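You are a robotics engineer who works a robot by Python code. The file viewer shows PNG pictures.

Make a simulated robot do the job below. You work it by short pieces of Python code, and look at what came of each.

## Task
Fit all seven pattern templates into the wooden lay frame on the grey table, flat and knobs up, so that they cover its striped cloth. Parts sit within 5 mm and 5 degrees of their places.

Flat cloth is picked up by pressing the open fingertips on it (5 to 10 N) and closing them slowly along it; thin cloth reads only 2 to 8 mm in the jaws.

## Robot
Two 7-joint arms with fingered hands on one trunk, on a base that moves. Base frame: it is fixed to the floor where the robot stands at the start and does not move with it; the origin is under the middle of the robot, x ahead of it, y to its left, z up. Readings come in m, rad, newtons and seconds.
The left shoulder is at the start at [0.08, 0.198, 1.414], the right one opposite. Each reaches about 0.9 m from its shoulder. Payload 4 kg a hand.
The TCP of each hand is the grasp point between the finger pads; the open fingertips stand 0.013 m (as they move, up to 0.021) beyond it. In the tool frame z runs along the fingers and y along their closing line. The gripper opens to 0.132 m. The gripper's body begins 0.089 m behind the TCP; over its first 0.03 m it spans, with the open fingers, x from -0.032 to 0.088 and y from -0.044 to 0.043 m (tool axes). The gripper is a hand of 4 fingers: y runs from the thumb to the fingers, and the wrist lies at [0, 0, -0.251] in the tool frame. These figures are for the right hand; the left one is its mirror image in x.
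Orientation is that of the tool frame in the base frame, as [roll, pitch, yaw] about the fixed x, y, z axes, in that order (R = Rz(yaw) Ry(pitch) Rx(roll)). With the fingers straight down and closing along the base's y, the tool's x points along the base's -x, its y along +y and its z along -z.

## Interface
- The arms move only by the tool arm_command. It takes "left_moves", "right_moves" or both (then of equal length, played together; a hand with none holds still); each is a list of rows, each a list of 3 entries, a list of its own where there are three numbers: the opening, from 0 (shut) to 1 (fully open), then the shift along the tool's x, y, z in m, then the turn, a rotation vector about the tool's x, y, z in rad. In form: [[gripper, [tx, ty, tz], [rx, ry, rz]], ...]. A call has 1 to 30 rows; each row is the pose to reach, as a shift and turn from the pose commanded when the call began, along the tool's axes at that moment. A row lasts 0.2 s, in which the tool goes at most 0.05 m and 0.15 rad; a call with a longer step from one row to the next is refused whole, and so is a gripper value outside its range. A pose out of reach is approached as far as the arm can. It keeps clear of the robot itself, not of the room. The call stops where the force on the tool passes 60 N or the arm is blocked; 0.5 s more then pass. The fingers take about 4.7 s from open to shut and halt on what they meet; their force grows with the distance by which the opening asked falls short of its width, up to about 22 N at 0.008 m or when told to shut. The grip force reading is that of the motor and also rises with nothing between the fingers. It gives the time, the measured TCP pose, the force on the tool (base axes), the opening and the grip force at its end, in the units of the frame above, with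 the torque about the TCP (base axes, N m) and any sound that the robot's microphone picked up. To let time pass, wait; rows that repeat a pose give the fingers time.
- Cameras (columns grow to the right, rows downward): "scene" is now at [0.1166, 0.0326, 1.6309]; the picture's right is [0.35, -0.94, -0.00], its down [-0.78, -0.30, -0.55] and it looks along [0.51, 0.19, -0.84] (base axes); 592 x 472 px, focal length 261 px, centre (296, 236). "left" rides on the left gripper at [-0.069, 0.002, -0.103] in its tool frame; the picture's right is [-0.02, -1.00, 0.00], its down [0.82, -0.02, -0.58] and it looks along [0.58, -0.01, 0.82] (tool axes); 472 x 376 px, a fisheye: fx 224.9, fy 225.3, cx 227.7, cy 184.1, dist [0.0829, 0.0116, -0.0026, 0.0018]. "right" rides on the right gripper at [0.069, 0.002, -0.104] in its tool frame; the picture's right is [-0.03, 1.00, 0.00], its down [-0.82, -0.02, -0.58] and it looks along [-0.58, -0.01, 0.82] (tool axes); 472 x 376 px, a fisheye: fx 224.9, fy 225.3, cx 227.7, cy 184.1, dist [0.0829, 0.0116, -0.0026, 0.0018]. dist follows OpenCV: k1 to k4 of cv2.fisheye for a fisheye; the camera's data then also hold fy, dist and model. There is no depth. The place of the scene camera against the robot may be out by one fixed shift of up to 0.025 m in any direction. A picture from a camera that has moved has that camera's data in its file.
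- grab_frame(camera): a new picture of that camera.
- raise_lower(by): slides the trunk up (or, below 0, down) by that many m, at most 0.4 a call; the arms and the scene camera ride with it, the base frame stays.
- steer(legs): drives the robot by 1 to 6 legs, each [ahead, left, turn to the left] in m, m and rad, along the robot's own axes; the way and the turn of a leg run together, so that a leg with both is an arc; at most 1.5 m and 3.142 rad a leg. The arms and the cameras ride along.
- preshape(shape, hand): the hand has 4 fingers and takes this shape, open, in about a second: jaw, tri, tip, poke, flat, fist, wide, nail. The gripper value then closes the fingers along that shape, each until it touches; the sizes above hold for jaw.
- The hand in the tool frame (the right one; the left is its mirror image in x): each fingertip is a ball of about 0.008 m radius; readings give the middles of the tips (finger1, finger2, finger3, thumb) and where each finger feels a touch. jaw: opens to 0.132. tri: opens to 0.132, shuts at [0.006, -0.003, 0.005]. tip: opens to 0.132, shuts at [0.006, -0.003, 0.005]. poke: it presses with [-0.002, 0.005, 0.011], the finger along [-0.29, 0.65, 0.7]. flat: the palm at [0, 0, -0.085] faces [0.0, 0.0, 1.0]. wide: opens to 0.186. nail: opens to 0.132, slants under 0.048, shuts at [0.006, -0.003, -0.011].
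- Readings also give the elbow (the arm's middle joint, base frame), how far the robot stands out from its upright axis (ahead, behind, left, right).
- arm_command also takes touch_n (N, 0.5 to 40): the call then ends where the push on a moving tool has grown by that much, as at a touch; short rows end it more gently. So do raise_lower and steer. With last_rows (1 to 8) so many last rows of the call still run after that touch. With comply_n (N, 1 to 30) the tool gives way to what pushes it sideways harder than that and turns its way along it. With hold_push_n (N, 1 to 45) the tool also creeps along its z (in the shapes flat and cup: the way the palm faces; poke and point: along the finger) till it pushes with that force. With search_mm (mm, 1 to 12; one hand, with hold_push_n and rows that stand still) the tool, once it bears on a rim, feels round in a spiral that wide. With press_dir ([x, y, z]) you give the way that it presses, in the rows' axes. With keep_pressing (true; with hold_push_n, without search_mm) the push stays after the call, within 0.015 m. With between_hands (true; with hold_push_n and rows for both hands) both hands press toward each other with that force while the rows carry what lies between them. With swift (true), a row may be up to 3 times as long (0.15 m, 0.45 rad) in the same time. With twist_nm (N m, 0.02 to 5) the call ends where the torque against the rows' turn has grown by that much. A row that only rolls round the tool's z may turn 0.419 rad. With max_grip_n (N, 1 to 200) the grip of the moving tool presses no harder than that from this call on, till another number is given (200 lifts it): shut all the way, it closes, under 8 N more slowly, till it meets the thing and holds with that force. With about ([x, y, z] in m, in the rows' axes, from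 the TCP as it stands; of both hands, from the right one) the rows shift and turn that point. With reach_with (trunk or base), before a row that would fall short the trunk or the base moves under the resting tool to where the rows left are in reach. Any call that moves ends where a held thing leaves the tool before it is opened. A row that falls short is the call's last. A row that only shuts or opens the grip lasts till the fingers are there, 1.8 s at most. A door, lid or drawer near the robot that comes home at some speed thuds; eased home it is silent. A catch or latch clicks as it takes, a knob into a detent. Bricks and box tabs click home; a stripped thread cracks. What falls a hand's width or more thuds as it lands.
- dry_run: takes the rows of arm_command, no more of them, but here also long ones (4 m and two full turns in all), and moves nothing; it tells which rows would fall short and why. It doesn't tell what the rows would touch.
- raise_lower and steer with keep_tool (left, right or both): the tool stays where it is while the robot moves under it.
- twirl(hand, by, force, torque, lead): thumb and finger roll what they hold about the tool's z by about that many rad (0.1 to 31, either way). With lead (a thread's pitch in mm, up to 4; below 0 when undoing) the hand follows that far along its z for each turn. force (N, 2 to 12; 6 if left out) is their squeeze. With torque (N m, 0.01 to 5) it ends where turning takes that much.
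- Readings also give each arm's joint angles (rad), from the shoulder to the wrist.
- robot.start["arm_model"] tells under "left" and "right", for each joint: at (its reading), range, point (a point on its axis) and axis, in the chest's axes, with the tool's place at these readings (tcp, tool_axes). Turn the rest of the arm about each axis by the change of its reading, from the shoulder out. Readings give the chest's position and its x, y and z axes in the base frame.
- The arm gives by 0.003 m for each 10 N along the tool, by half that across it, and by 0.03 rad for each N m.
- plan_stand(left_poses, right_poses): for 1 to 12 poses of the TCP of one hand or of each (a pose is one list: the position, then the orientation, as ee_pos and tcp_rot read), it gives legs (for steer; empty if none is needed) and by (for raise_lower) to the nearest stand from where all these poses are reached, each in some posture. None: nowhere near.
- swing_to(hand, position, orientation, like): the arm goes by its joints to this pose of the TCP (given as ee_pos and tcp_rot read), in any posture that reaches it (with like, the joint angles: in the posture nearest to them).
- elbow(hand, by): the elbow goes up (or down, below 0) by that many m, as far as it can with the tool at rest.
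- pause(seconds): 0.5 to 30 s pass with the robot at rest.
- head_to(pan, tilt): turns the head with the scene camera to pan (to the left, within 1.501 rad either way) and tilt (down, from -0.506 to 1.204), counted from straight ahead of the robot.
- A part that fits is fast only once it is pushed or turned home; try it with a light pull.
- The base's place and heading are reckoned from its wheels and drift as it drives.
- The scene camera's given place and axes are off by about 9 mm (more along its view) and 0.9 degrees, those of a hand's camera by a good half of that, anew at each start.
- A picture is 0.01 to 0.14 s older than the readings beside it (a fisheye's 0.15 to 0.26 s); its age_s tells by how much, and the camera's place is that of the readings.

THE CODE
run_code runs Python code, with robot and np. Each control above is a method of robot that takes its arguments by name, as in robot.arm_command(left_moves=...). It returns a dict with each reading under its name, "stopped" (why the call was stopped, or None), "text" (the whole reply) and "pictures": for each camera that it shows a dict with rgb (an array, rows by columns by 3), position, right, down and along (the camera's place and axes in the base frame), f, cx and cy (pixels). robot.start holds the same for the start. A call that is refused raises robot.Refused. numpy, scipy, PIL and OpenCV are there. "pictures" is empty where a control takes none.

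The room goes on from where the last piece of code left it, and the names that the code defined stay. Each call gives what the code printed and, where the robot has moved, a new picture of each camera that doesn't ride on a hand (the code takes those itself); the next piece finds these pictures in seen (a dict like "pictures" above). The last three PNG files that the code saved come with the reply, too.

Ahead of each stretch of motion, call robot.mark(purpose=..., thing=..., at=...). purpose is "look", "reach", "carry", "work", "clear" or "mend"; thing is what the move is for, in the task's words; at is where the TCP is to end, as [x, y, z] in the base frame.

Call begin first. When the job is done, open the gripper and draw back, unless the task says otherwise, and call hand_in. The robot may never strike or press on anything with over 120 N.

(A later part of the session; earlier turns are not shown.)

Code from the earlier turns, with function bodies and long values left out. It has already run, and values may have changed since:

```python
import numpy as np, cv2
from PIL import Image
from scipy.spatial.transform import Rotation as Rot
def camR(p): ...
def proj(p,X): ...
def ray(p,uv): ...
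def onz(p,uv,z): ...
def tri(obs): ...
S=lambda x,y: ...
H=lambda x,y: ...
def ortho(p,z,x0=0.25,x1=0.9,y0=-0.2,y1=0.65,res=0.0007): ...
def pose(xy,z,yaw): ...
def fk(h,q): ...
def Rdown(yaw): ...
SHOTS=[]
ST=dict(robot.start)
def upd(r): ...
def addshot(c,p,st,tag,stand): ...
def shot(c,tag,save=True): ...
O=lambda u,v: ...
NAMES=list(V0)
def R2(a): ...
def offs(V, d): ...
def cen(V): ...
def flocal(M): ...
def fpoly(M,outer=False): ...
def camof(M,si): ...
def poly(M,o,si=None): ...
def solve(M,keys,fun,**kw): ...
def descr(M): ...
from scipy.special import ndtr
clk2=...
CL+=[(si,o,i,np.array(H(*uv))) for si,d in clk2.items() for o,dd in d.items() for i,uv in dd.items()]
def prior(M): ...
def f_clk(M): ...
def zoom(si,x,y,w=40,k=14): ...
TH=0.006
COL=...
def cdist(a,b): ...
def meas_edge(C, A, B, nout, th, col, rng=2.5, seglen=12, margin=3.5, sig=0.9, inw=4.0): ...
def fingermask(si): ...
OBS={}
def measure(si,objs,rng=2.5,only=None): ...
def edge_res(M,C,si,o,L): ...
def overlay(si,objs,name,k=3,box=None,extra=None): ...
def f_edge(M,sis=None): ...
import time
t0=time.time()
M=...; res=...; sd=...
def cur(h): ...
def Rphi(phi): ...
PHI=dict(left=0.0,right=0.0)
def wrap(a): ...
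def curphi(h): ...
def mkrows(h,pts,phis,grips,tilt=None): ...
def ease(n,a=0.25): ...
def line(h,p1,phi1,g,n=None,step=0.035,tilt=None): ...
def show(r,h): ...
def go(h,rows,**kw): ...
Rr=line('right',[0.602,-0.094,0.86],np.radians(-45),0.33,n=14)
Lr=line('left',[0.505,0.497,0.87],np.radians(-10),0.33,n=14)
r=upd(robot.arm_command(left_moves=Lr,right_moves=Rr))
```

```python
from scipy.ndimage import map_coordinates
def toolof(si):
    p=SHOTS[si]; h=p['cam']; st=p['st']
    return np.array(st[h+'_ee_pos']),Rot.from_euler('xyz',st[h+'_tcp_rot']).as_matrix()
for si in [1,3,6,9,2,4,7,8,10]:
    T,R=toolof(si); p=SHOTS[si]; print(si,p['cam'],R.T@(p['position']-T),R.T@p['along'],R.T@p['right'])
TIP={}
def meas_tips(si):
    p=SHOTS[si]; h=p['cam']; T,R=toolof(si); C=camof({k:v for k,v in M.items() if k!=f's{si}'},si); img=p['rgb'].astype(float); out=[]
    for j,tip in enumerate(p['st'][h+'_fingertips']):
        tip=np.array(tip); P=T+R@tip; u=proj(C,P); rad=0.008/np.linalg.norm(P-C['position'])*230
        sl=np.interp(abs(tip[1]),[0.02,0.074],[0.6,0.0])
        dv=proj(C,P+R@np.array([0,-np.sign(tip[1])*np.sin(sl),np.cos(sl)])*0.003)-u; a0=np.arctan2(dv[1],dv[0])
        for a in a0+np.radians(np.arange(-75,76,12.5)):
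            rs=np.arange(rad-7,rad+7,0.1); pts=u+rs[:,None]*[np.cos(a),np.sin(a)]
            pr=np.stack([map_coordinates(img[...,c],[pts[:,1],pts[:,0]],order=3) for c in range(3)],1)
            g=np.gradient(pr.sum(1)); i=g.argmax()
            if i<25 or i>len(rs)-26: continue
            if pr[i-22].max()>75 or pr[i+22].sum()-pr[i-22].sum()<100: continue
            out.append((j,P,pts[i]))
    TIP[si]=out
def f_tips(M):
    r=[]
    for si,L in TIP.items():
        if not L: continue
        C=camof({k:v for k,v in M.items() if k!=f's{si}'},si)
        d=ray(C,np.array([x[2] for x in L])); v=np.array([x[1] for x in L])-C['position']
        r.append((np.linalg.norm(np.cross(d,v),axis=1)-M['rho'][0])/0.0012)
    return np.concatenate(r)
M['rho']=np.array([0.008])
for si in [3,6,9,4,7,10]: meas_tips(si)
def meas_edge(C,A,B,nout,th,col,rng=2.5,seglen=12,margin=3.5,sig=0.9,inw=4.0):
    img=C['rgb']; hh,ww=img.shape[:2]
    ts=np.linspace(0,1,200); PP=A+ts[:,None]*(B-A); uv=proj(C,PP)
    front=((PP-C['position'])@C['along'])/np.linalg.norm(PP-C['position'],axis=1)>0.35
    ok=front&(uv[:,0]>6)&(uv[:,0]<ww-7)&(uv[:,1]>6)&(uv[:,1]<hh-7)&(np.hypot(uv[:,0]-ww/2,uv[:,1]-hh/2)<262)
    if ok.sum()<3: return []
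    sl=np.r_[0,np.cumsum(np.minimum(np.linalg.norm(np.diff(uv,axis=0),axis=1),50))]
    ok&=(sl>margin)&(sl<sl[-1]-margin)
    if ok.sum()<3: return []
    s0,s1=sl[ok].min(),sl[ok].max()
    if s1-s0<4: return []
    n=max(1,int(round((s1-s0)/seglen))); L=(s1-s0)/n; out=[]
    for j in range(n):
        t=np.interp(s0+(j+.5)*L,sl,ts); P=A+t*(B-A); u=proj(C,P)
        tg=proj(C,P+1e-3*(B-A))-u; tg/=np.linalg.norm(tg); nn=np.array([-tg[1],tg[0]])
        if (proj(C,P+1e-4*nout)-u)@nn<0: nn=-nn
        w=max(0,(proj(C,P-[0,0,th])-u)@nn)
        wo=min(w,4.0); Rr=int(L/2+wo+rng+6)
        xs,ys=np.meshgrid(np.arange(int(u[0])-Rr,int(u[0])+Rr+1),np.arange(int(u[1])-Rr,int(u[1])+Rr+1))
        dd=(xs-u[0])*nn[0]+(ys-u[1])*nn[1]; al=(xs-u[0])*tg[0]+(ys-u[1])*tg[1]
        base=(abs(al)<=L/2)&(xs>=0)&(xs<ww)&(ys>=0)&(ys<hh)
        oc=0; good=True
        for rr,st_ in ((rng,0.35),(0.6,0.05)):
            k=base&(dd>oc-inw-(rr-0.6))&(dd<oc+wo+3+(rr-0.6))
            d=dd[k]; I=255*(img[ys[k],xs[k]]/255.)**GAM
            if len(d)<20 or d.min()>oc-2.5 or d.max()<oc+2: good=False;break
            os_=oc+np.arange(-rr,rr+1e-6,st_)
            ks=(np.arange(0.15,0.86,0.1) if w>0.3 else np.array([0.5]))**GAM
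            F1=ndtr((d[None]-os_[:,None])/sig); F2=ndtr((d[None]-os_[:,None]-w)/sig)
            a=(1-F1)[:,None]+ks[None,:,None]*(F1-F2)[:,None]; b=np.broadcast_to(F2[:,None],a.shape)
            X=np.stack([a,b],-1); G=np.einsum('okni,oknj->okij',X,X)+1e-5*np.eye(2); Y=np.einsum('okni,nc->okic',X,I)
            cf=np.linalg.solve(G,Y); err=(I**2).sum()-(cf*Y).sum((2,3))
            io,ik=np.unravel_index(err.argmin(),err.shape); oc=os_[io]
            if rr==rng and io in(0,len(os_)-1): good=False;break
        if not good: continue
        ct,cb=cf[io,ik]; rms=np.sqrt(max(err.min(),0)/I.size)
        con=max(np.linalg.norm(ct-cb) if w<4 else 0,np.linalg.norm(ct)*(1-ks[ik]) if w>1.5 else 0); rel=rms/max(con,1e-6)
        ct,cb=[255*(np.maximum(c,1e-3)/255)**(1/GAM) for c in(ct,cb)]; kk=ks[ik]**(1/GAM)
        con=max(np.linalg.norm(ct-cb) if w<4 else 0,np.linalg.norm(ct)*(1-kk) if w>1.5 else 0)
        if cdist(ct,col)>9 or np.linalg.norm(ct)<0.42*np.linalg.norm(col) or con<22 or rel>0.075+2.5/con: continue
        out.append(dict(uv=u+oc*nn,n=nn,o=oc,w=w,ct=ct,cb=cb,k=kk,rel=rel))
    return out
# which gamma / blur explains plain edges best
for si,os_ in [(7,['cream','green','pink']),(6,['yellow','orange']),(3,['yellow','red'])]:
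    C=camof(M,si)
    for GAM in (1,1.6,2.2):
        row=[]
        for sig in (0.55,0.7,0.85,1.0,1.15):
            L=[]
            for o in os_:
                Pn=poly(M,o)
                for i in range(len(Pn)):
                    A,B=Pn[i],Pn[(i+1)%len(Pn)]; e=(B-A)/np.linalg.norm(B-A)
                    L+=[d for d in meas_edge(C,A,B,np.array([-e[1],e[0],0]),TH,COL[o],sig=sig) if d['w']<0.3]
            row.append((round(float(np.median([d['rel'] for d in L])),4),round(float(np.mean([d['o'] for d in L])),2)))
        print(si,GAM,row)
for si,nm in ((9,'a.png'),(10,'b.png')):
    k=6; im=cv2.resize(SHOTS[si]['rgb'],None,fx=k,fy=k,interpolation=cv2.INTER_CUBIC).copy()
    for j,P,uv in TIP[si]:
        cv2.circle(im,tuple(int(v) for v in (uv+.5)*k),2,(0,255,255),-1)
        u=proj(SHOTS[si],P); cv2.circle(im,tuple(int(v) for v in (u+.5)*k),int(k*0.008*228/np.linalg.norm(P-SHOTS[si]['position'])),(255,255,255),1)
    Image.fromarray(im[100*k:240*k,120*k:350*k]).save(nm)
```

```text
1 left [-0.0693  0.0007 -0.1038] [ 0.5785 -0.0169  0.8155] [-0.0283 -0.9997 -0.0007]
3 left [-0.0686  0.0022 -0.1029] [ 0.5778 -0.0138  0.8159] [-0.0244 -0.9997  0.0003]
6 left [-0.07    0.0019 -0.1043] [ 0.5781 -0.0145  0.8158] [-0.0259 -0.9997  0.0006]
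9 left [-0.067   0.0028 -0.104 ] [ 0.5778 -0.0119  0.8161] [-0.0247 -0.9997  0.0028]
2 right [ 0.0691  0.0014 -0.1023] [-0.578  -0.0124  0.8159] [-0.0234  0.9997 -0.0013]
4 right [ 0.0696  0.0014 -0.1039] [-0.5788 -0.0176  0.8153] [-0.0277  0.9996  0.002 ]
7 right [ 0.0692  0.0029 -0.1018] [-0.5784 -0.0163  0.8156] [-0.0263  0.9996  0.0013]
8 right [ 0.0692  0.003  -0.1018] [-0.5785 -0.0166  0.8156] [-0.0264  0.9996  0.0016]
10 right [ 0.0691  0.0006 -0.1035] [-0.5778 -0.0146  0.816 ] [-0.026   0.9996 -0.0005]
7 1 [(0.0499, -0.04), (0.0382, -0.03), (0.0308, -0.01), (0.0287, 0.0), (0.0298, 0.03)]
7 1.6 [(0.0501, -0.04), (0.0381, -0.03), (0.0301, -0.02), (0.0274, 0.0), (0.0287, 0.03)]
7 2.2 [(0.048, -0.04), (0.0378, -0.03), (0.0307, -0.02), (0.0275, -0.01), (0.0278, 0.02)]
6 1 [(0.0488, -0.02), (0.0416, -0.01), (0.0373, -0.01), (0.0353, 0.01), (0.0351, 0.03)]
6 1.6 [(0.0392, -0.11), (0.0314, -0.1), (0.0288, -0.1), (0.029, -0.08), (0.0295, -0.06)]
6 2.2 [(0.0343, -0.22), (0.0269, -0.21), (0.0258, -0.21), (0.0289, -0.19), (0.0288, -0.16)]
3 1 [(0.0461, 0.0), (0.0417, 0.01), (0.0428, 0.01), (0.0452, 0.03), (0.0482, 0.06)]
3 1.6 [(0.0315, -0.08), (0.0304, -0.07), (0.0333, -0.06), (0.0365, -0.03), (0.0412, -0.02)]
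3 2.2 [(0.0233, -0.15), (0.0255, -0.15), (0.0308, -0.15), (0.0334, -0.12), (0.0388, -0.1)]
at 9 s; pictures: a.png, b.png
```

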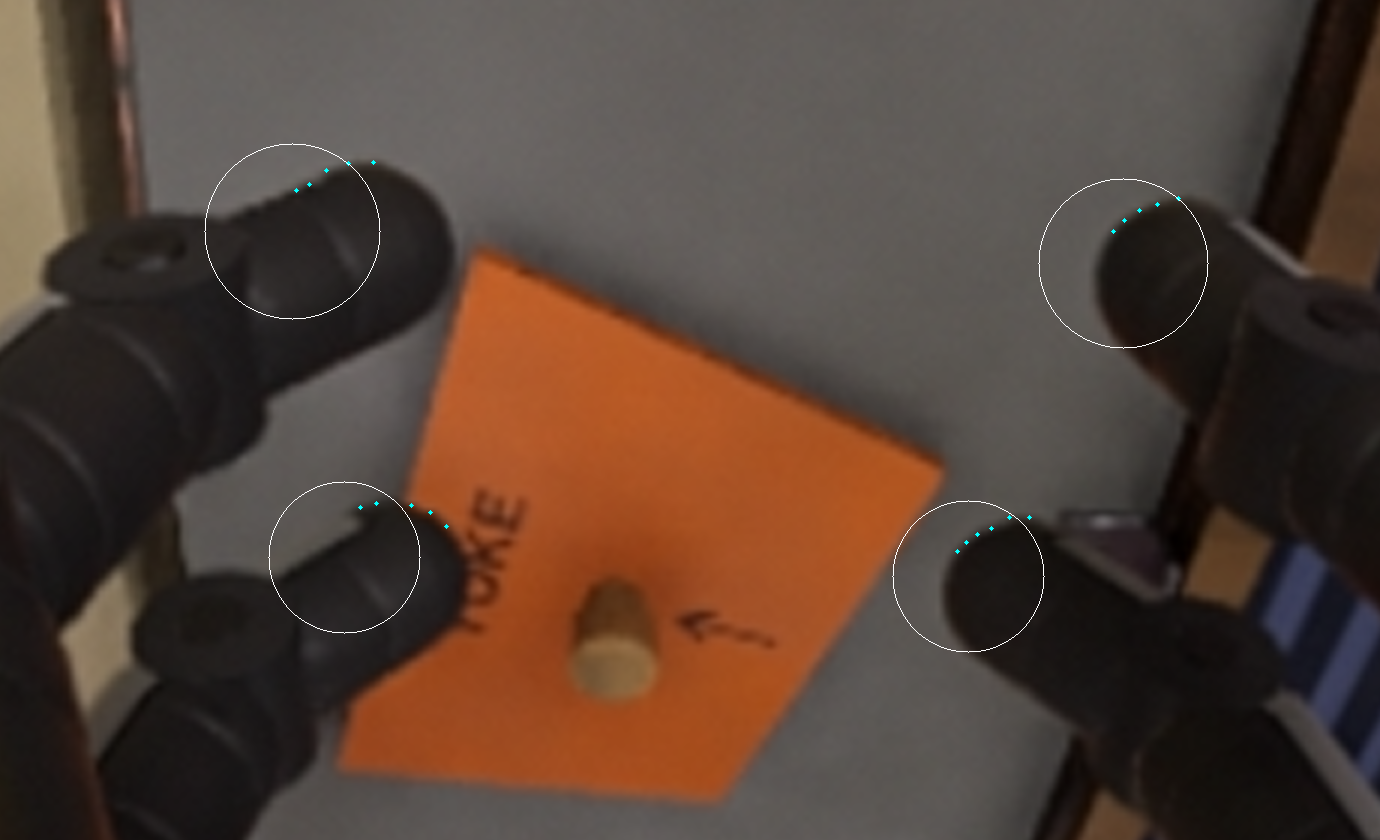

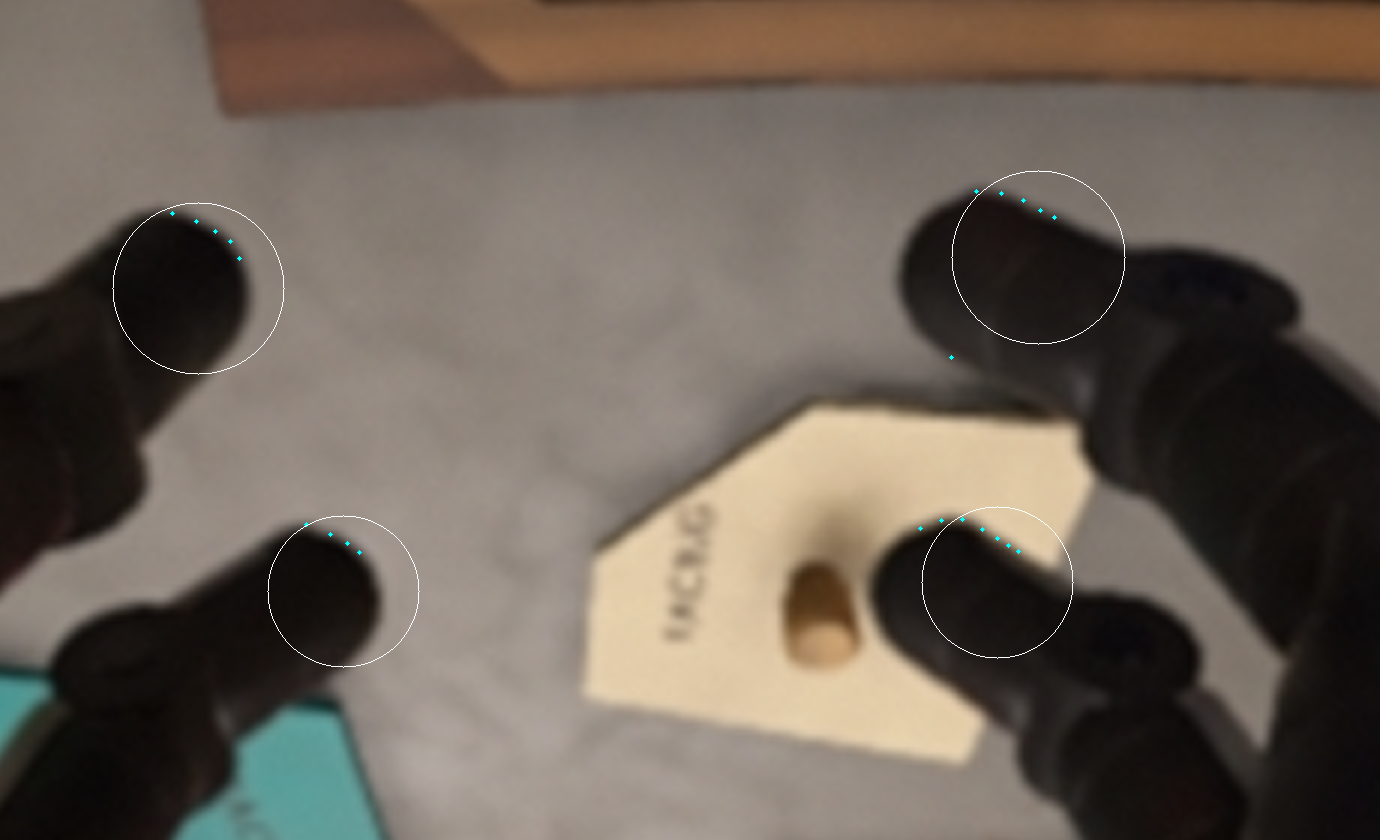

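```python
GAM=2.2; SIG=dict(right=1.0,left=0.7)
for si in [3,6,9,4,7,8,10]: print(si,SHOTS[si]['position'],SHOTS[si]['along'],SHOTS[si]['right'],toolof(si)[0],SHOTS[si]['st']['chest position'])
print(robot.grab_frame(camera='right')['text'])
def measure(si,objs,rng=2.5,only=None):
    C=camof(M,si); fm=fingermask(si)
    for o in objs:
        Pn=poly(M,o,si); L=[]
        for i in range(len(Pn)):
            if only is not None and i not in only: continue
            A,B=Pn[i],Pn[(i+1)%len(Pn)]; e=(B-A)/np.linalg.norm(B-A); n=np.array([-e[1],e[0],0])*(-1 if o=='fi' else 1)
            for d in meas_edge(C,A,B,n,0.014 if o=='fo' else TH,COL[o],rng=rng,sig=SIG[SHOTS[si]['cam']]):
                if fm[int(d['uv'][1]),int(d['uv'][0])]: continue
                d['e']=i; L.append(d)
        OBS[(si,o)]=L
def meas_tips(si):
    p=SHOTS[si]; h=p['cam']; T,R=toolof(si); C=camof({k:v for k,v in M.items() if k!=f's{si}'},si); img=(p['rgb']/255.)**2.2; out=[]
    for j,tip in enumerate(p['st'][h+'_fingertips']):
        tip=np.array(tip); P=T+R@tip; u=proj(C,P); rad=0.008/np.linalg.norm(P-C['position'])*230
        sl=np.interp(abs(tip[1]),[0.02,0.074],[1.0,0.0])
        dv=proj(C,P+R@np.array([0,-np.sign(tip[1])*np.sin(sl),np.cos(sl)])*0.003)-u; a0=np.arctan2(dv[1],dv[0])
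        for a in a0+np.radians(np.arange(-70,71,14)):
            rs=np.arange(rad-7,rad+7,0.1); pts=u+rs[:,None]*[np.cos(a),np.sin(a)]
            pr=np.stack([map_coordinates(img[...,c],[pts[:,1],pts[:,0]],order=3,prefilter=False) for c in range(3)],1)
            g=np.gradient(pr.sum(1)); i=g.argmax(); pr=255*pr**(1/2.2)
            if i<29 or i>len(rs)-30: continue
            if pr[i-28].max()>75 or pr[i+28].sum()-pr[i-28].sum()<100: continue
            out.append((j,P,pts[i]))
    TIP[si]=out
M['c_left'][0]=-0.005; M['c_right'][0]=0.003
def prior(M):
    r=[M['c_left']/np.r_[[.004]*3,[.007]*3],M['c_right']/np.r_[[.004]*3,[.007]*3],M['stand']/[.008,.008,.012]]
    r+=[M[k]/np.r_[[.0006]*3,[.0015]*3] for k in M if k[0]=='s' and k[1:].isdigit()]
    return r
for si in (9,10): M[f's{si}']=np.zeros(6)
for it in range(3):
    for si in [1,3,6,9,2,4,7,10]: meas_tips(si)
    if it>0:
        for si in [1,2,3,4,6,7,9,10]: measure(si,NAMES+['fi','fo'])
    M0=dict(M)
    M,sd,res=solve(M,[k for k in M if k!='c_scene'],lambda N:np.concatenate([f_edge(N),f_tips(N)]+[(N['V_'+k]-M0['V_'+k]).ravel()/0.004 for k in NAMES]),loss='soft_l1',f_scale=1.5,max_nfev=10)
    print('rms',np.sqrt(np.mean(res.fun**2)),len(res.fun),'tips',np.std(f_tips(M))*1.2,len(f_tips(M)))
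for k in M:
    if k[0]!='V': print(k,M[k],sd.get(k))
descr(M)
```

```text
3 [0.6977 0.4823 1.0877] [-0.5801 -0.0181 -0.8142] [ 0.031  -0.9995  0.0002] [0.6288 0.4796 0.985 ] [0.2578, 0.2116, 1.4098]
6 [0.6971 0.482  0.99  ] [-0.5797 -0.0161 -0.8147] [ 0.0295 -0.9996 -0.0012] [0.6269 0.4799 0.8858] [0.2563, 0.2114, 1.3129]
9 [0.6806 0.4823 0.9876] [-0.5788 -0.0033 -0.8155] [ 0.0061 -1.     -0.0002] [0.6135 0.4805 0.8837] [0.2565, 0.2112, 1.3076]
4 [0.5653 0.1227 1.1146] [ 0.5748 -0.0128 -0.8182] [ 0.0201  0.9998 -0.0015] [0.6344 0.1219 1.0104] [0.2578, 0.2116, 1.4098]
7 [0.5648 0.1235 1.0135] [ 0.5761 -0.0114 -0.8173] [ 0.0187  0.9998 -0.0008] [0.6337 0.1212 0.9115] [0.2563, 0.2114, 1.3129]
8 [0.5649 0.1235 1.0133] [ 0.5762 -0.0117 -0.8173] [ 0.0188  0.9998 -0.0011] [0.6338 0.1211 0.9113] [0.2563, 0.2114, 1.313]
10 [0.5607 0.1026 1.0084] [ 0.569  -0.0679 -0.8195] [0.1213 0.9926 0.0019] [0.6288 0.0956 0.9045] [0.2565, 0.2112, 1.3076]
taken
rms 0.76279948143467 853 tips 0.8093052838265324 267
rms 1.0113649456504146 1105 tips 0.7614978263503954 289
rms 1.049673941837166 1134 tips 0.7729549580192273 293
fpose [ 0.5117  0.212  -0.0681] [0.0004 0.0003 0.0012]
fdim [0.216  0.3244 0.0417 0.0421 0.0134] [0.0004 0.0004 0.0003 0.0003 0.0001]
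zt [0.7848] [0.0006]
zf [0.7937] [0.0006]
c_left [-0.0051 -0.0011  0.0003 -0.0007 -0.0082 -0.01  ] [0.0003 0.0004 0.0005 0.0019 0.0017 0.0013]
c_right [ 0.0037 -0.0011 -0.0021 -0.0002  0.0011 -0.0046] [0.0003 0.0003 0.0005 0.0017 0.0015 0.0012]
c_scene [ 0.0071  0.0028 -0.0042 -0.0021  0.0019  0.0104] None
stand [-0.0003  0.0015  0.001 ] [0.0003 0.0005 0.0011]
s1 [ 0.0004  0.0006 -0.0011  0.0014 -0.0012 -0.0005] [0.0005 0.0006 0.0005 0.0014 0.0015 0.0012]
s2 [ 0.0003 -0.0005  0.0009  0.0007 -0.0009 -0.0004] [0.0005 0.0006 0.0007 0.0012 0.0013 0.0011]
s3 [-0.0011 -0.0003  0.0016 -0.0017  0.0007  0.    ] [0.0006 0.0004 0.0006 0.0014 0.0013 0.0009]
s4 [-0.0009  0.0007 -0.0005  0.0005  0.001   0.0006] [0.0005 0.0005 0.0004 0.001  0.0012 0.0009]
s6 [-0.     -0.0001 -0.0003 -0.0009  0.0005  0.0013] [0.0004 0.0004 0.0004 0.0014 0.0012 0.001 ]
s7 [-0.0002 -0.0004  0.0008 -0.     -0.0006 -0.0008] [0.0004 0.0004 0.0004 0.0009 0.0011 0.0009]
rho [0.0084] [0.0002]
s9 [ 0.0011 -0.     -0.0003  0.0011 -0.0007 -0.0004] [0.0005 0.0004 0.0004 0.0014 0.0014 0.001 ]
s10 [ 0.0001 -0.0002 -0.0004 -0.0005  0.0007 -0.0001] [0.0004 0.0004 0.0004 0.0009 0.0011 0.0009]
red cen [0.7951 0.3394] sides [138.8  89.8 132.4 115.2] ang [ 89.8  84.6 106.7  78.9]
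pink cen [0.8765 0.1479] sides [106.4  56.6 114.3  69.8] ang [95.7 90.2 96.2 77.9]
cream cen [0.7428 0.1264] sides [92.8 39.6 56.3 61.1 94.5] ang [ 86.6  99.1 134.9 135.2  84.3]
teal cen [ 0.7996 -0.0558] sides [115.1 126.6 128.3  74.7] ang [101.8  83.9  71.8 102.5]
green cen [ 0.5931 -0.0822] sides [ 69.1 110.8  84.2 129.4] ang [ 95.8  90.  102.3  71.9]
yellow cen [0.7431 0.4742] sides [ 18.  133.3  84.1 131.3] ang [102.3 106.6  73.8  77.3]
orange cen [0.5183 0.4971] sides [ 92.3  95.2  83.8 127.2] ang [ 81.   93.4 108.   77.6]
at 9 s; pictures: none, as the robot has not moved
```

```python
K={}
K['cream']=tri([(camof(M,2),H(954,764)),(camof(M,4),H(678,487)),(camof(M,7),H(676,606))])[0]
K['green']=tri([(camof(M,2),H(693,641)),(camof(M,4),H(253,246)),(camof(M,7),H(113,299))])[0]
K['orange']=tri([(camof(M,3),H(662,513)),(camof(M,4),H(1385,136)),(camof(M,6),H(652,657))])[0]
K['teal']=tri([(camof(M,2),H(735,820)),(camof(M,4),H(400,583))])[0]
zk=np.mean([v[2] for v in K.values()])
K['pink']=onz(camof(M,7),H(729,801),zk); K['red']=onz(camof(M,10),H(1196,656),zk); K['yellow']=onz(camof(M,7),H(1329,613),zk)
for k in K: print(k,K[k],K[k][:2]-cen(M['V_'+k]))
PIN=dict(right=np.array([0.018,0,0.005]),left=np.array([-0.018,0,0.005]))
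def tcp_for(h,pin,phi): return np.asarray(pin,float)-Rphi(phi)@PIN[h]
ph=np.radians(-8); T=tcp_for('right',[*K['cream'][:2],zk+0.022],ph)
rows=line('right',T,ph,0.27,n=7)
print(robot.dry_run(right_moves=rows)['text'])
robot.mark(purpose='reach',thing='knob of the cream pattern template',at=[float(v) for v in T-[0,0,0.029]])
go('right',rows); shot('right','cream_hover');
```

```text
cream [0.7375 0.1207 0.803 ] [-0.0053 -0.0057]
green [ 0.5958 -0.0844  0.8023] [ 0.0027 -0.0022]
orange [0.5179 0.4952 0.8039] [-0.0004 -0.0019]
teal [ 0.8009 -0.0515  0.8026] [0.0013 0.0043]
pink [0.8774 0.1458 0.8029] [ 0.0009 -0.0021]
red [0.7937 0.3359 0.8029] [-0.0014 -0.0035]
yellow [0.7563 0.4722 0.8029] [ 0.0133 -0.002 ]
every row is in reach
right fingertips at the last pose, as now bent (base frame): [[0.741, 0.15, 0.825], [0.777, 0.145, 0.826], [0.768, 0.083, 0.826], [0.732, 0.084, 0.826]]
t 11.2 stopped None pos [0.755, 0.1157, 0.831] rot [-3.141, 0.003, 3.004] phi -7.88 F [-1.1, -0.4, 0.9] T [-0.04, 0.02, -0.01] w 0.0361 gf 0.0
  tips [[0.018, 0.026, 0.0053], [-0.0184, 0.0257, 0.0058], [-0.0183, -0.026, 0.005], [0.0179, -0.0259, 0.0049]] q [-0.234, -0.072, 0.796, 1.121, 2.276, 2.334, 1.086] chest [0.2569, 0.2119, 1.3061]
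  > right joints allow a turn about the tool's z of: [1.92, -4.363]
  > stops so far: 1
shot 11 right cream_hover
at 11 s; pictures: scene, right.png
```

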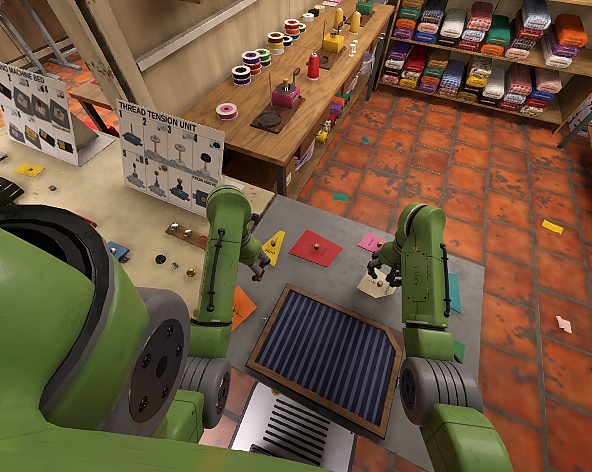

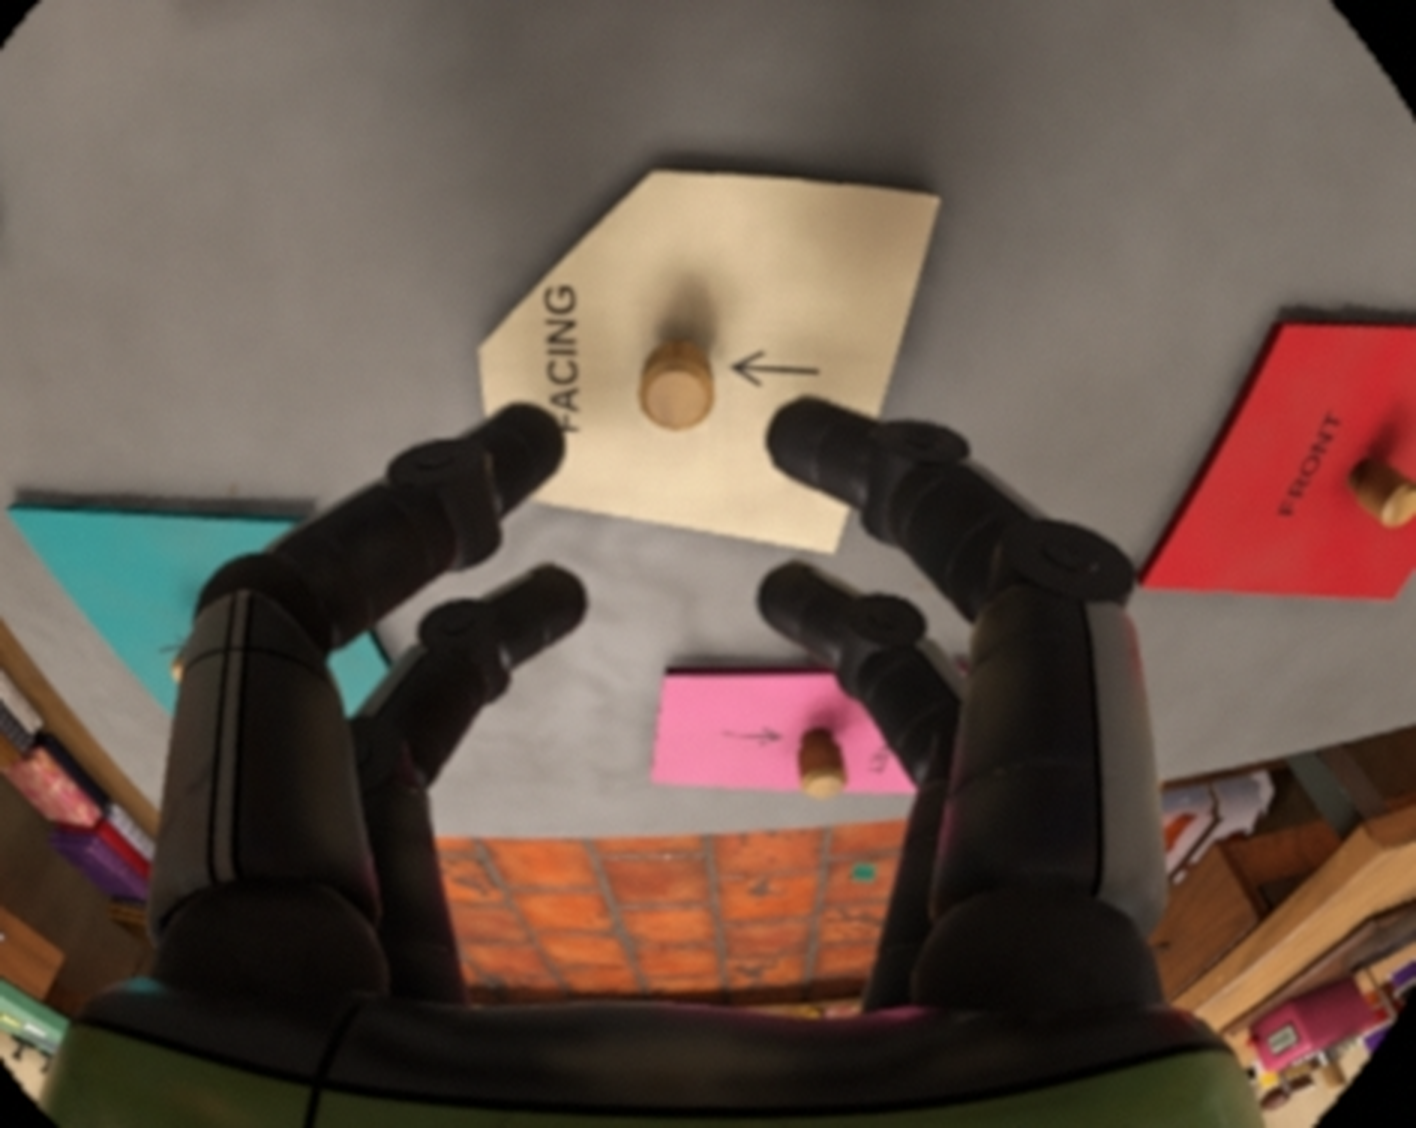

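```python
def _cit(sx):
    al=np.array([-0.5782*sx,-0.015,0.8158]); rt=np.array([-0.0258,0.9997*sx,0.0]); al/=np.linalg.norm(al); rt-=al*(al@rt); rt/=np.linalg.norm(rt)
    return np.array([0.069*sx,0.0018,-0.1035]),np.array([rt,np.cross(al,rt),al]).T
CIT=dict(right=_cit(1),left=_cit(-1))
def tool_read(si):
    p=SHOTS[si]
    if 'tool' not in p:
        T,R=toolof(si); t,Rc=CIT[p['cam']]; U,_,Vt=np.linalg.svd(camR(p)); R2_=U@Vt@Rc.T; T2=p['position']-R2_@t
        p['tool']=((T+T2)/2,Rot.from_matrix([R,R2_]).mean().as_matrix())
    return p['tool']
def toolM(M,si):
    T,R=tool_read(si); p=SHOTS[si]
    key={0:'stand',2:'stand2'}.get(p['stand'])
    if key:
        Rs=Rot.from_rotvec([0,0,M[key][2]]).as_matrix(); T=Rs@T+np.r_[M[key][:2],0]; R=Rs@R
    if f's{si}' in M:
        e=M[f's{si}']; T=T+e[:3]; R=Rot.from_rotvec(e[3:]).as_matrix()@R
    return T,R
def camat(M,si,T,R):
    p=SHOTS[si]; q={k:p[k] for k in('f','cx','cy','fy','dist','rgb') if k in p}
    t,Rc=CIT[p['cam']]; c=M['c_'+p['cam']]; Rw=R@Rc@Rot.from_rotvec(c[3:]).as_matrix()
    q.update(position=T+R@(t+Rc@c[:3]),right=Rw[:,0],down=Rw[:,1],along=Rw[:,2]); return q
def camof(M,si): return camat(M,si,*toolM(M,si))
def meas_tips(si):
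    p=SHOTS[si]; h=p['cam']; C=camat(M,si,np.zeros(3),np.eye(3)); img=(p['rgb']/255.)**2.2; out=[]
    for j,tip in enumerate(p['st'][h+'_fingertips']):
        P=np.array(tip); P[0]=0.018*np.sign(P[0]); u=proj(C,P); rad=0.008/np.linalg.norm(P-C['position'])*230
        sl=np.interp(abs(P[1]),[0.02,0.074],[1.0,0.0])
        dv=proj(C,P+np.array([0,-np.sign(P[1])*np.sin(sl),np.cos(sl)])*0.003)-u; a0=np.arctan2(dv[1],dv[0])
        for a in a0+np.radians(np.arange(-70,71,14)):
            rs=np.arange(rad-7,rad+7,0.1); pts=u+rs[:,None]*[np.cos(a),np.sin(a)]
            pr=np.stack([map_coordinates(img[...,c],[pts[:,1],pts[:,0]],order=3,prefilter=False) for c in range(3)],1)
            g=np.gradient(pr.sum(1)); i=g.argmax(); pr=255*pr**(1/2.2)
            if i<29 or i>len(rs)-30: continue
            if pr[i-28].max()>75 or pr[i+28].sum()-pr[i-28].sum()<100: continue
            out.append((j,P,pts[i]))
    TIP[si]=out
_rc={}
def f_tips(M):
    r=[]
    for si,L in TIP.items():
        if not L: continue
        C=camat(M,si,np.zeros(3),np.eye(3))
        if _rc.get(si,(None,))[0] is not L: _rc[si]=(L,ray(dict(C,right=np.eye(3)[0],down=np.eye(3)[1],along=np.eye(3)[2]),np.array([x[2] for x in L])),np.array([x[1] for x in L]))
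        d=_rc[si][1]@camR(C).T; v=_rc[si][2]-C['position']
        r.append((np.linalg.norm(np.cross(d,v),axis=1)-M['rho'][0])/0.0012)
    return np.concatenate(r)
def register(si,objs,rngs=(6,2.5)):
    global M
    M.setdefault(f's{si}',np.zeros(6))
    for rg_ in rngs:
        measure(si,objs,rng=rg_)
        M,_,res=solve(M,[f's{si}'],lambda N:f_edge(N,[si]),loss='soft_l1',f_scale=1.5,max_nfev=10)
    report(si)
def report(si):
    C=camof(M,si)
    for (s_,o),L in OBS.items():
        if s_==si and L:
            r=edge_res(M,C,si,o,L); ei=np.array([d['e'] for d in L])
            print('  ',si,o,' '.join(f"e{e}:n{(ei==e).sum()} w{np.mean([d['w'] for d in L if d['e']==e]):.1f} {r[ei==e].mean():+.2f}/{r[ei==e].std():.2f} |" for e in np.unique(ei)))
    print('   pose corr',M.get(f's{si}'))
def ba(nfev=8):
    global M,sd
    M0=dict(M)
    M,sd,res=solve(M,[k for k in M if k!='c_scene'],lambda N:np.concatenate([f_edge(N),f_tips(N)]+[(N['V_'+k]-M0['V_'+k]).ravel()/0.004 for k in NAMES]),loss='soft_l1',f_scale=1.5,max_nfev=nfev)
    print('BA rms',round(np.sqrt(np.mean(res.fun**2)),3),len(res.fun),'tips',round(np.std(f_tips(M))*1.2,2))
    for k in ['fpose','fdim','zt','zf','c_left','c_right','rho']: print('  ',k,M[k],sd[k])
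for si in [1,2,3,4]: TIP.pop(si,None)
for si in [6,9,7,10,11]: meas_tips(si)
register(11,['cream','red','pink','teal'])
ba(); descr(M)
for si in [3,6,7,11]: report(si)
X,e=tri([(camof(M,2),H(954,764)),(camof(M,4),H(678,487)),(camof(M,7),H(676,606)),(camof(M,11),H(676,397))]); print(X,e)
im=Image.new('RGB',(1440,480))
im.paste(zoom(11,225,128,20,12),(0,0)); im.paste(zoom(11,274,254,20,12),(480,0)); im.paste(zoom(11,452,163,20,12),(960,0)); im.save('a.png')
```

```text
11 cream e0:n5 w0.0 -0.03/0.04 | e1:n1 w0.0 +0.11/0.00 | e2:n6 w0.2 +0.01/0.08 | e3:n7 w0.7 +0.02/0.14 | e4:n5 w0.0 -0.04/0.02 |
   11 red e0:n6 w0.0 -0.17/0.11 | e1:n8 w5.0 -0.12/0.04 | e2:n3 w2.3 -0.56/0.00 |
   11 pink e0:n4 w0.0 +0.18/0.04 | e1:n2 w0.4 +0.06/0.05 | e2:n4 w4.4 -0.04/0.02 |
   11 teal e1:n6 w0.0 -0.02/0.04 | e2:n7 w3.6 +0.05/0.06 |
   pose corr [ 0.001   0.0004 -0.0007  0.0001  0.0007 -0.0012]
BA rms 1.018 1112 tips 0.44
   fpose [ 0.512   0.2118 -0.0677] [0.0005 0.0004 0.0015]
   fdim [0.2151 0.3247 0.0417 0.042  0.0134] [0.0006 0.0005 0.0003 0.0003 0.0001]
   zt [0.7852] [0.0006]
   zf [0.794] [0.0006]
   c_left [-0.0061 -0.0001  0.0005  0.0013 -0.0055 -0.0091] [0.0003 0.0004 0.0005 0.0018 0.0017 0.0016]
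   c_right [ 0.0029 -0.0012 -0.0019  0.0011  0.0027 -0.0042] [0.0003 0.0003 0.0005 0.0016 0.0013 0.0013]
   rho [0.0082] [0.0001]
red cen [0.7946 0.3394] sides [138.8  89.3 132.6 114.4] ang [ 90.1  84.3 106.8  78.8]
pink cen [0.8759 0.1478] sides [106.4  56.6 114.1  69.5] ang [95.8 89.9 96.4 77.9]
cream cen [0.7424 0.1263] sides [92.5 39.3 56.3 61.2 94.5] ang [ 86.4  99.9 134.3 135.3  84.1]
teal cen [ 0.7991 -0.0553] sides [114.7 125.9 127.6  74.5] ang [101.7  83.9  71.9 102.5]
green cen [ 0.5931 -0.082 ] sides [ 68.9 110.5  83.9 129.1] ang [ 95.7  90.1 102.3  71.9]
yellow cen [0.7429 0.4743] sides [ 18.1 133.6  84.  131.8] ang [101.7 107.   73.8  77.4]
orange cen [0.5185 0.4968] sides [ 92.1  94.7  83.5 126.4] ang [ 80.9  93.4 107.9  77.8]
   3 red e1:n2 w0.0 -0.02/0.01 | e2:n6 w0.8 +0.10/0.03 |
   3 cream e2:n1 w0.0 -0.16/0.00 | e3:n2 w0.9 -0.07/0.02 | e4:n3 w2.8 +0.12/0.02 |
   3 yellow e1:n3 w0.0 -0.08/0.13 | e2:n5 w0.0 +0.03/0.03 | e3:n2 w0.0 -0.16/0.02 |
   3 orange e0:n5 w1.4 -0.11/0.07 | e1:n4 w0.0 -0.05/0.02 | e2:n3 w0.0 -0.17/0.05 | e3:n5 w0.0 -0.03/0.03 |
   3 fi e0:n11 w0.0 -0.02/0.08 | e1:n1 w2.1 +0.47/0.00 | e2:n3 w2.4 +0.11/0.12 | e4:n10 w0.0 +0.05/0.21 |
   3 fo e0:n9 w1.4 +0.29/0.24 | e1:n1 w0.0 +0.12/0.00 | e3:n3 w0.0 +0.45/0.06 | e4:n9 w3.2 +0.17/0.15 |
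   pose corr [-0.0015 -0.0005  0.0009 -0.0012 -0.0001 -0.0005]
   6 red e2:n5 w1.6 +0.09/0.02 |
   6 yellow e1:n4 w0.0 -0.02/0.05 | e2:n8 w0.0 -0.02/0.04 | e3:n2 w0.0 +0.04/0.03 |
   6 orange e0:n6 w2.6 -0.06/0.08 | e1:n5 w0.0 +0.07/0.02 | e2:n4 w0.0 +0.07/0.05 | e3:n6 w0.1 -0.01/0.05 |
   6 fi e0:n8 w0.0 +0.09/0.10 | e4:n6 w0.0 -0.06/0.13 |
   6 fo e0:n10 w2.9 +0.20/0.16 | e3:n2 w0.0 -0.82/0.95 | e4:n11 w5.9 +0.03/0.20 |
   pose corr [ 0.0005 -0.0006 -0.0001 -0.0009  0.0005  0.002 ]
   7 red e0:n1 w0.0 +0.14/0.00 | e1:n1 w2.6 +0.12/0.00 |
   7 pink e0:n3 w0.0 -0.02/0.03 | e1:n1 w0.7 +0.05/0.00 | e2:n5 w2.9 +0.04/0.04 | e3:n2 w0.0 -0.01/0.02 |
   7 cream e0:n5 w0.0 -0.00/0.02 | e1:n1 w0.0 +0.00/0.00 | e2:n3 w2.1 +0.00/0.07 | e3:n4 w2.4 -0.07/0.04 | e4:n4 w0.0 +0.03/0.03 |
   7 teal e0:n2 w0.0 -0.04/0.04 | e2:n1 w2.9 +0.04/0.00 | e3:n2 w1.8 -0.09/0.00 |
   7 green e0:n3 w0.0 +0.02/0.06 | e1:n7 w0.0 -0.02/0.01 | e2:n4 w0.0 +0.02/0.00 | e3:n9 w3.1 +0.03/0.04 |
   7 yellow e1:n4 w3.0 +0.35/0.06 | e2:n2 w1.2 -0.48/0.05 | e3:n3 w0.0 +0.03/0.09 |
   7 fi e0:n19 w1.3 -0.64/0.34 | e1:n5 w1.7 +0.05/0.12 | e2:n3 w2.2 -0.18/0.16 | e4:n7 w3.8 +1.67/0.21 |
   7 fo e0:n14 w0.0 -0.53/1.09 | e1:n5 w0.0 -0.01/0.08 | e2:n1 w0.0 +0.11/0.00 | e4:n7 w0.0 +0.45/0.16 |
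   pose corr [-0.      0.0001  0.0004 -0.0004 -0.0012 -0.0006]
   11 cream e0:n5 w0.0 -0.00/0.04 | e1:n1 w0.0 +0.00/0.00 | e2:n6 w0.2 +0.01/0.07 | e3:n7 w0.7 +0.05/0.09 | e4:n5 w0.0 -0.02/0.01 |
   11 red e0:n6 w0.0 -0.01/0.04 | e1:n8 w5.0 -0.01/0.04 | e2:n3 w2.3 -0.05/0.03 |
   11 pink e0:n4 w0.0 +0.07/0.03 | e1:n2 w0.4 +0.02/0.01 | e2:n4 w4.4 -0.01/0.02 |
   11 teal e1:n6 w0.0 -0.02/0.01 | e2:n7 w3.6 -0.01/0.04 |
   pose corr [ 0.001   0.0007 -0.0002 -0.0001  0.0005 -0.0003]
[0.7379 0.1203 0.803 ] [array([-0.5,  0.6]), array([ 0.2, -0.1]), array([ 0.3, -0.4]), array([ 0.7, -1.2])]
at 11 s; pictures: a.png
```

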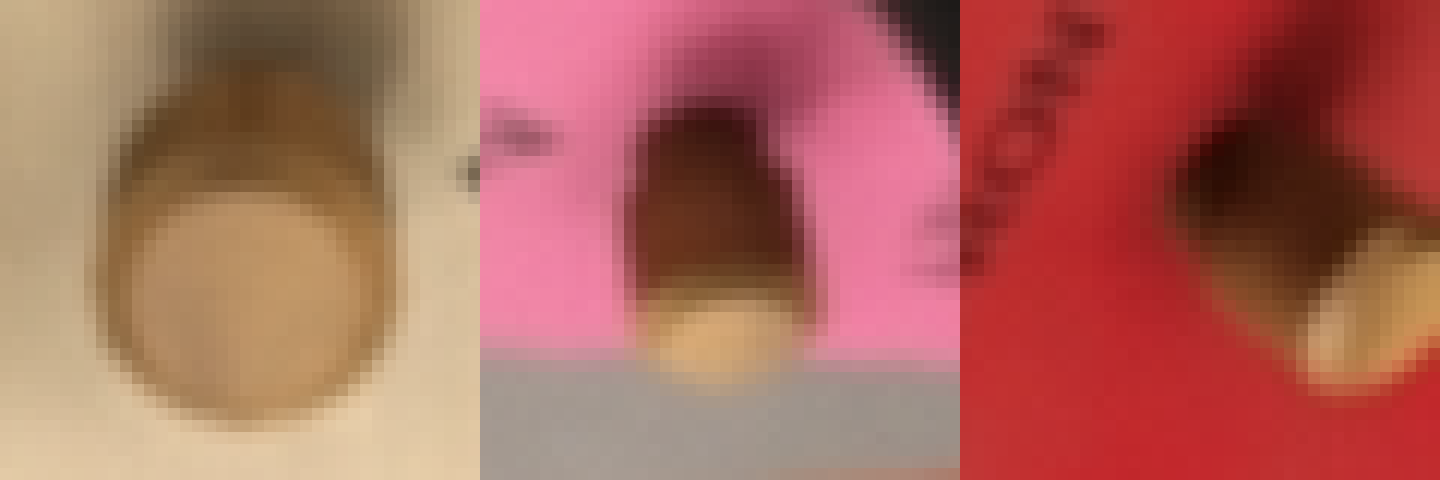

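```python
def circ(c,r,z,n=24):
    a=np.linspace(0,2*np.pi,n,endpoint=False); return np.c_[c[0]+r*np.cos(a),c[1]+r*np.sin(a),np.full(n,z)]
def knobview(si,c,zk,zt,w=20,k=12):
    C=camof(M,si); u=np.round(proj(C,[c[0],c[1],zk-0.008])).astype(int)
    im=np.array(Image.fromarray(SHOTS[si]['rgb']).crop((u[0]-w,u[1]-w,u[0]+w,u[1]+w)).resize((2*w*k,2*w*k),Image.BICUBIC))
    for r_,z in ((0.006,zk),(0.0075,zk-0.003),(0.0075,zt+0.006),(0.0055,zt)):
        cv2.polylines(im,[np.round((proj(C,circ(c,r_,z))-u+w+.5)*k).astype(np.int32)],True,(0,255,255),1,cv2.LINE_AA)
    return im
rowsim=[]
for zk_ in (0.803,0.8055):
    a=onz(camof(M,11),(225.1,132.3),zk_); b=onz(camof(M,11),(273.3,261.8),zk_); print(zk_,a,b)
    rowsim.append(np.hstack([knobview(11,a,zk_,0.7852),knobview(7,a,zk_,0.7852),knobview(11,b,zk_,0.7852)]))
Image.fromarray(np.vstack(rowsim)).save('a.png')
print(toolM(M,11)[0]+toolM(M,11)[1]@PIN['right'])
```

```text
0.803 [0.7389 0.1199 0.803 ] [0.8801 0.1455 0.803 ]
0.8055 [0.7379 0.1201 0.8055] [0.8764 0.1452 0.8055]
[0.738  0.1181 0.8257]
at 11 s; pictures: a.png
```

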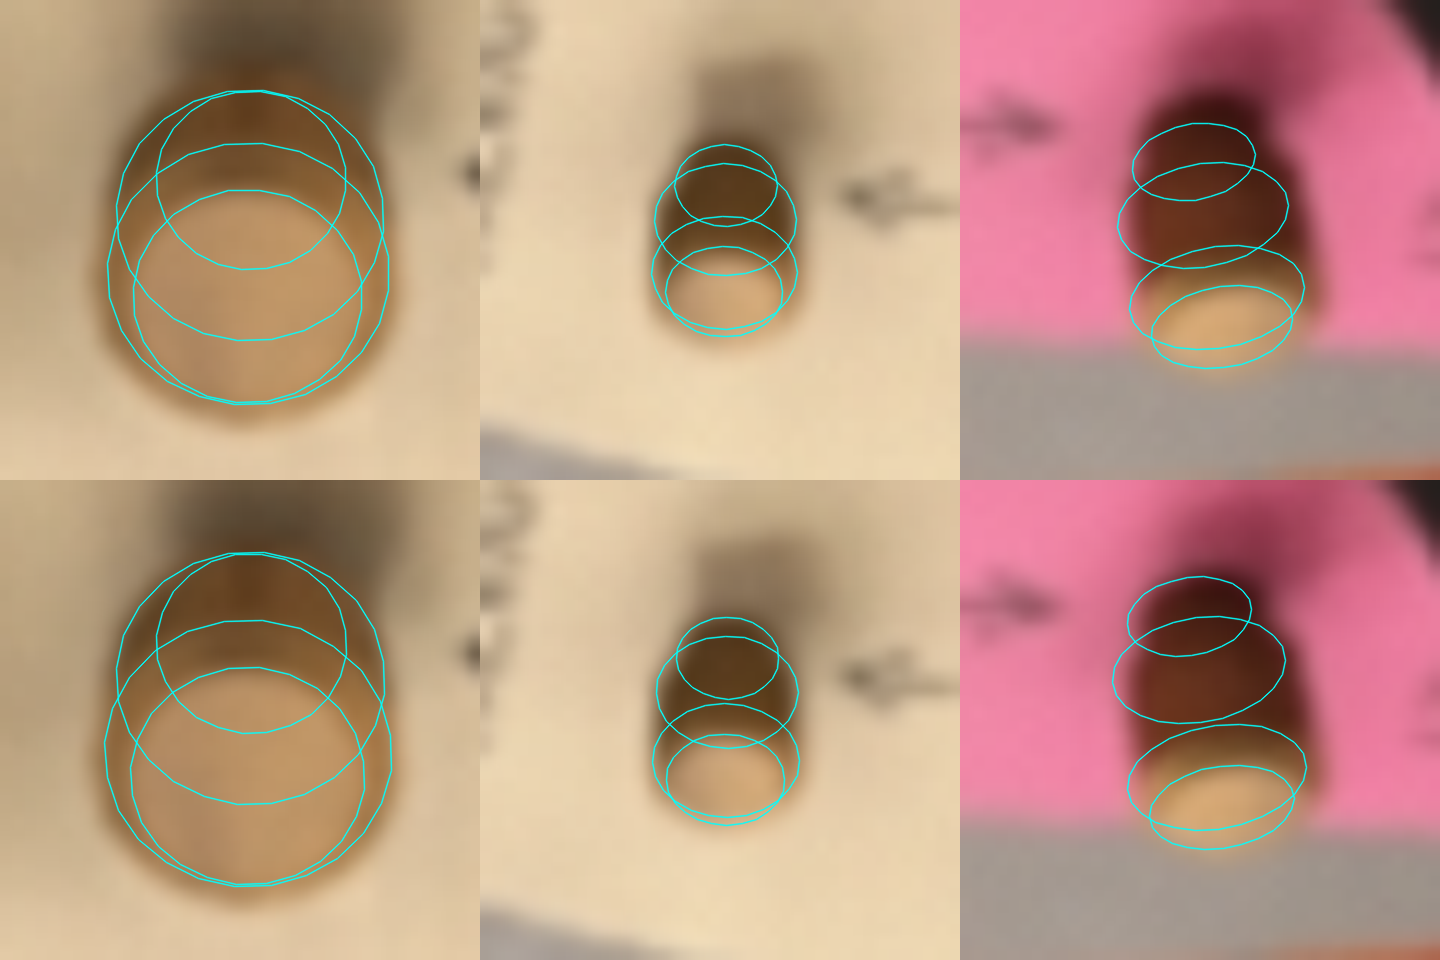

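```python
def rel(h,d,dphi,g,n=None,step=0.02,tilt='keep'):
    return line(h,cur(h)[0]+np.asarray(d,float),curphi(h)+dphi,g,n=n,step=step,tilt=tilt)
K['cream']=np.array([0.7381,0.1201,0.8052]); K['pink']=np.array([0.877,0.1455,0.8052])
T,R=toolM(M,11); d=K['cream']-[0,0,0.007]-(T+R@PIN['right']); print(d)
rows=rel('right',d,0,0.24,n=4); rows+=[[0.0,rows[-1][1],rows[-1][2]]]
go('right',rows,max_grip_n=12); shot('right','cream_grip');
```

```text
[ 0.0001  0.002  -0.0275]
t 14.2 stopped None pos [0.7545, 0.1189, 0.8041] rot [-3.141, 0.003, 3.004] phi -7.88 F [0.0, -0.5, 0.6] T [-0.01, 0.03, 0.02] w 0.0064 gf 8.1
  tips [[0.0184, 0.0147, 0.0053], [-0.0183, 0.0057, 0.0041], [-0.019, -0.0057, 0.0044], [0.0181, -0.0123, 0.0048]] q [-0.239, -0.044, 0.705, 1.121, 2.346, 2.225, 1.162] chest [0.257, 0.212, 1.3061]
  > right_touch: [[0.0179, 0.0085, 0.0053], -, -, [0.0174, -0.0057, 0.0042]]
  > right joints allow a turn about the tool's z of: [1.92, -4.363]
  > stops so far: 1
shot 12 right cream_grip
at 14 s; pictures: scene, right.png
```

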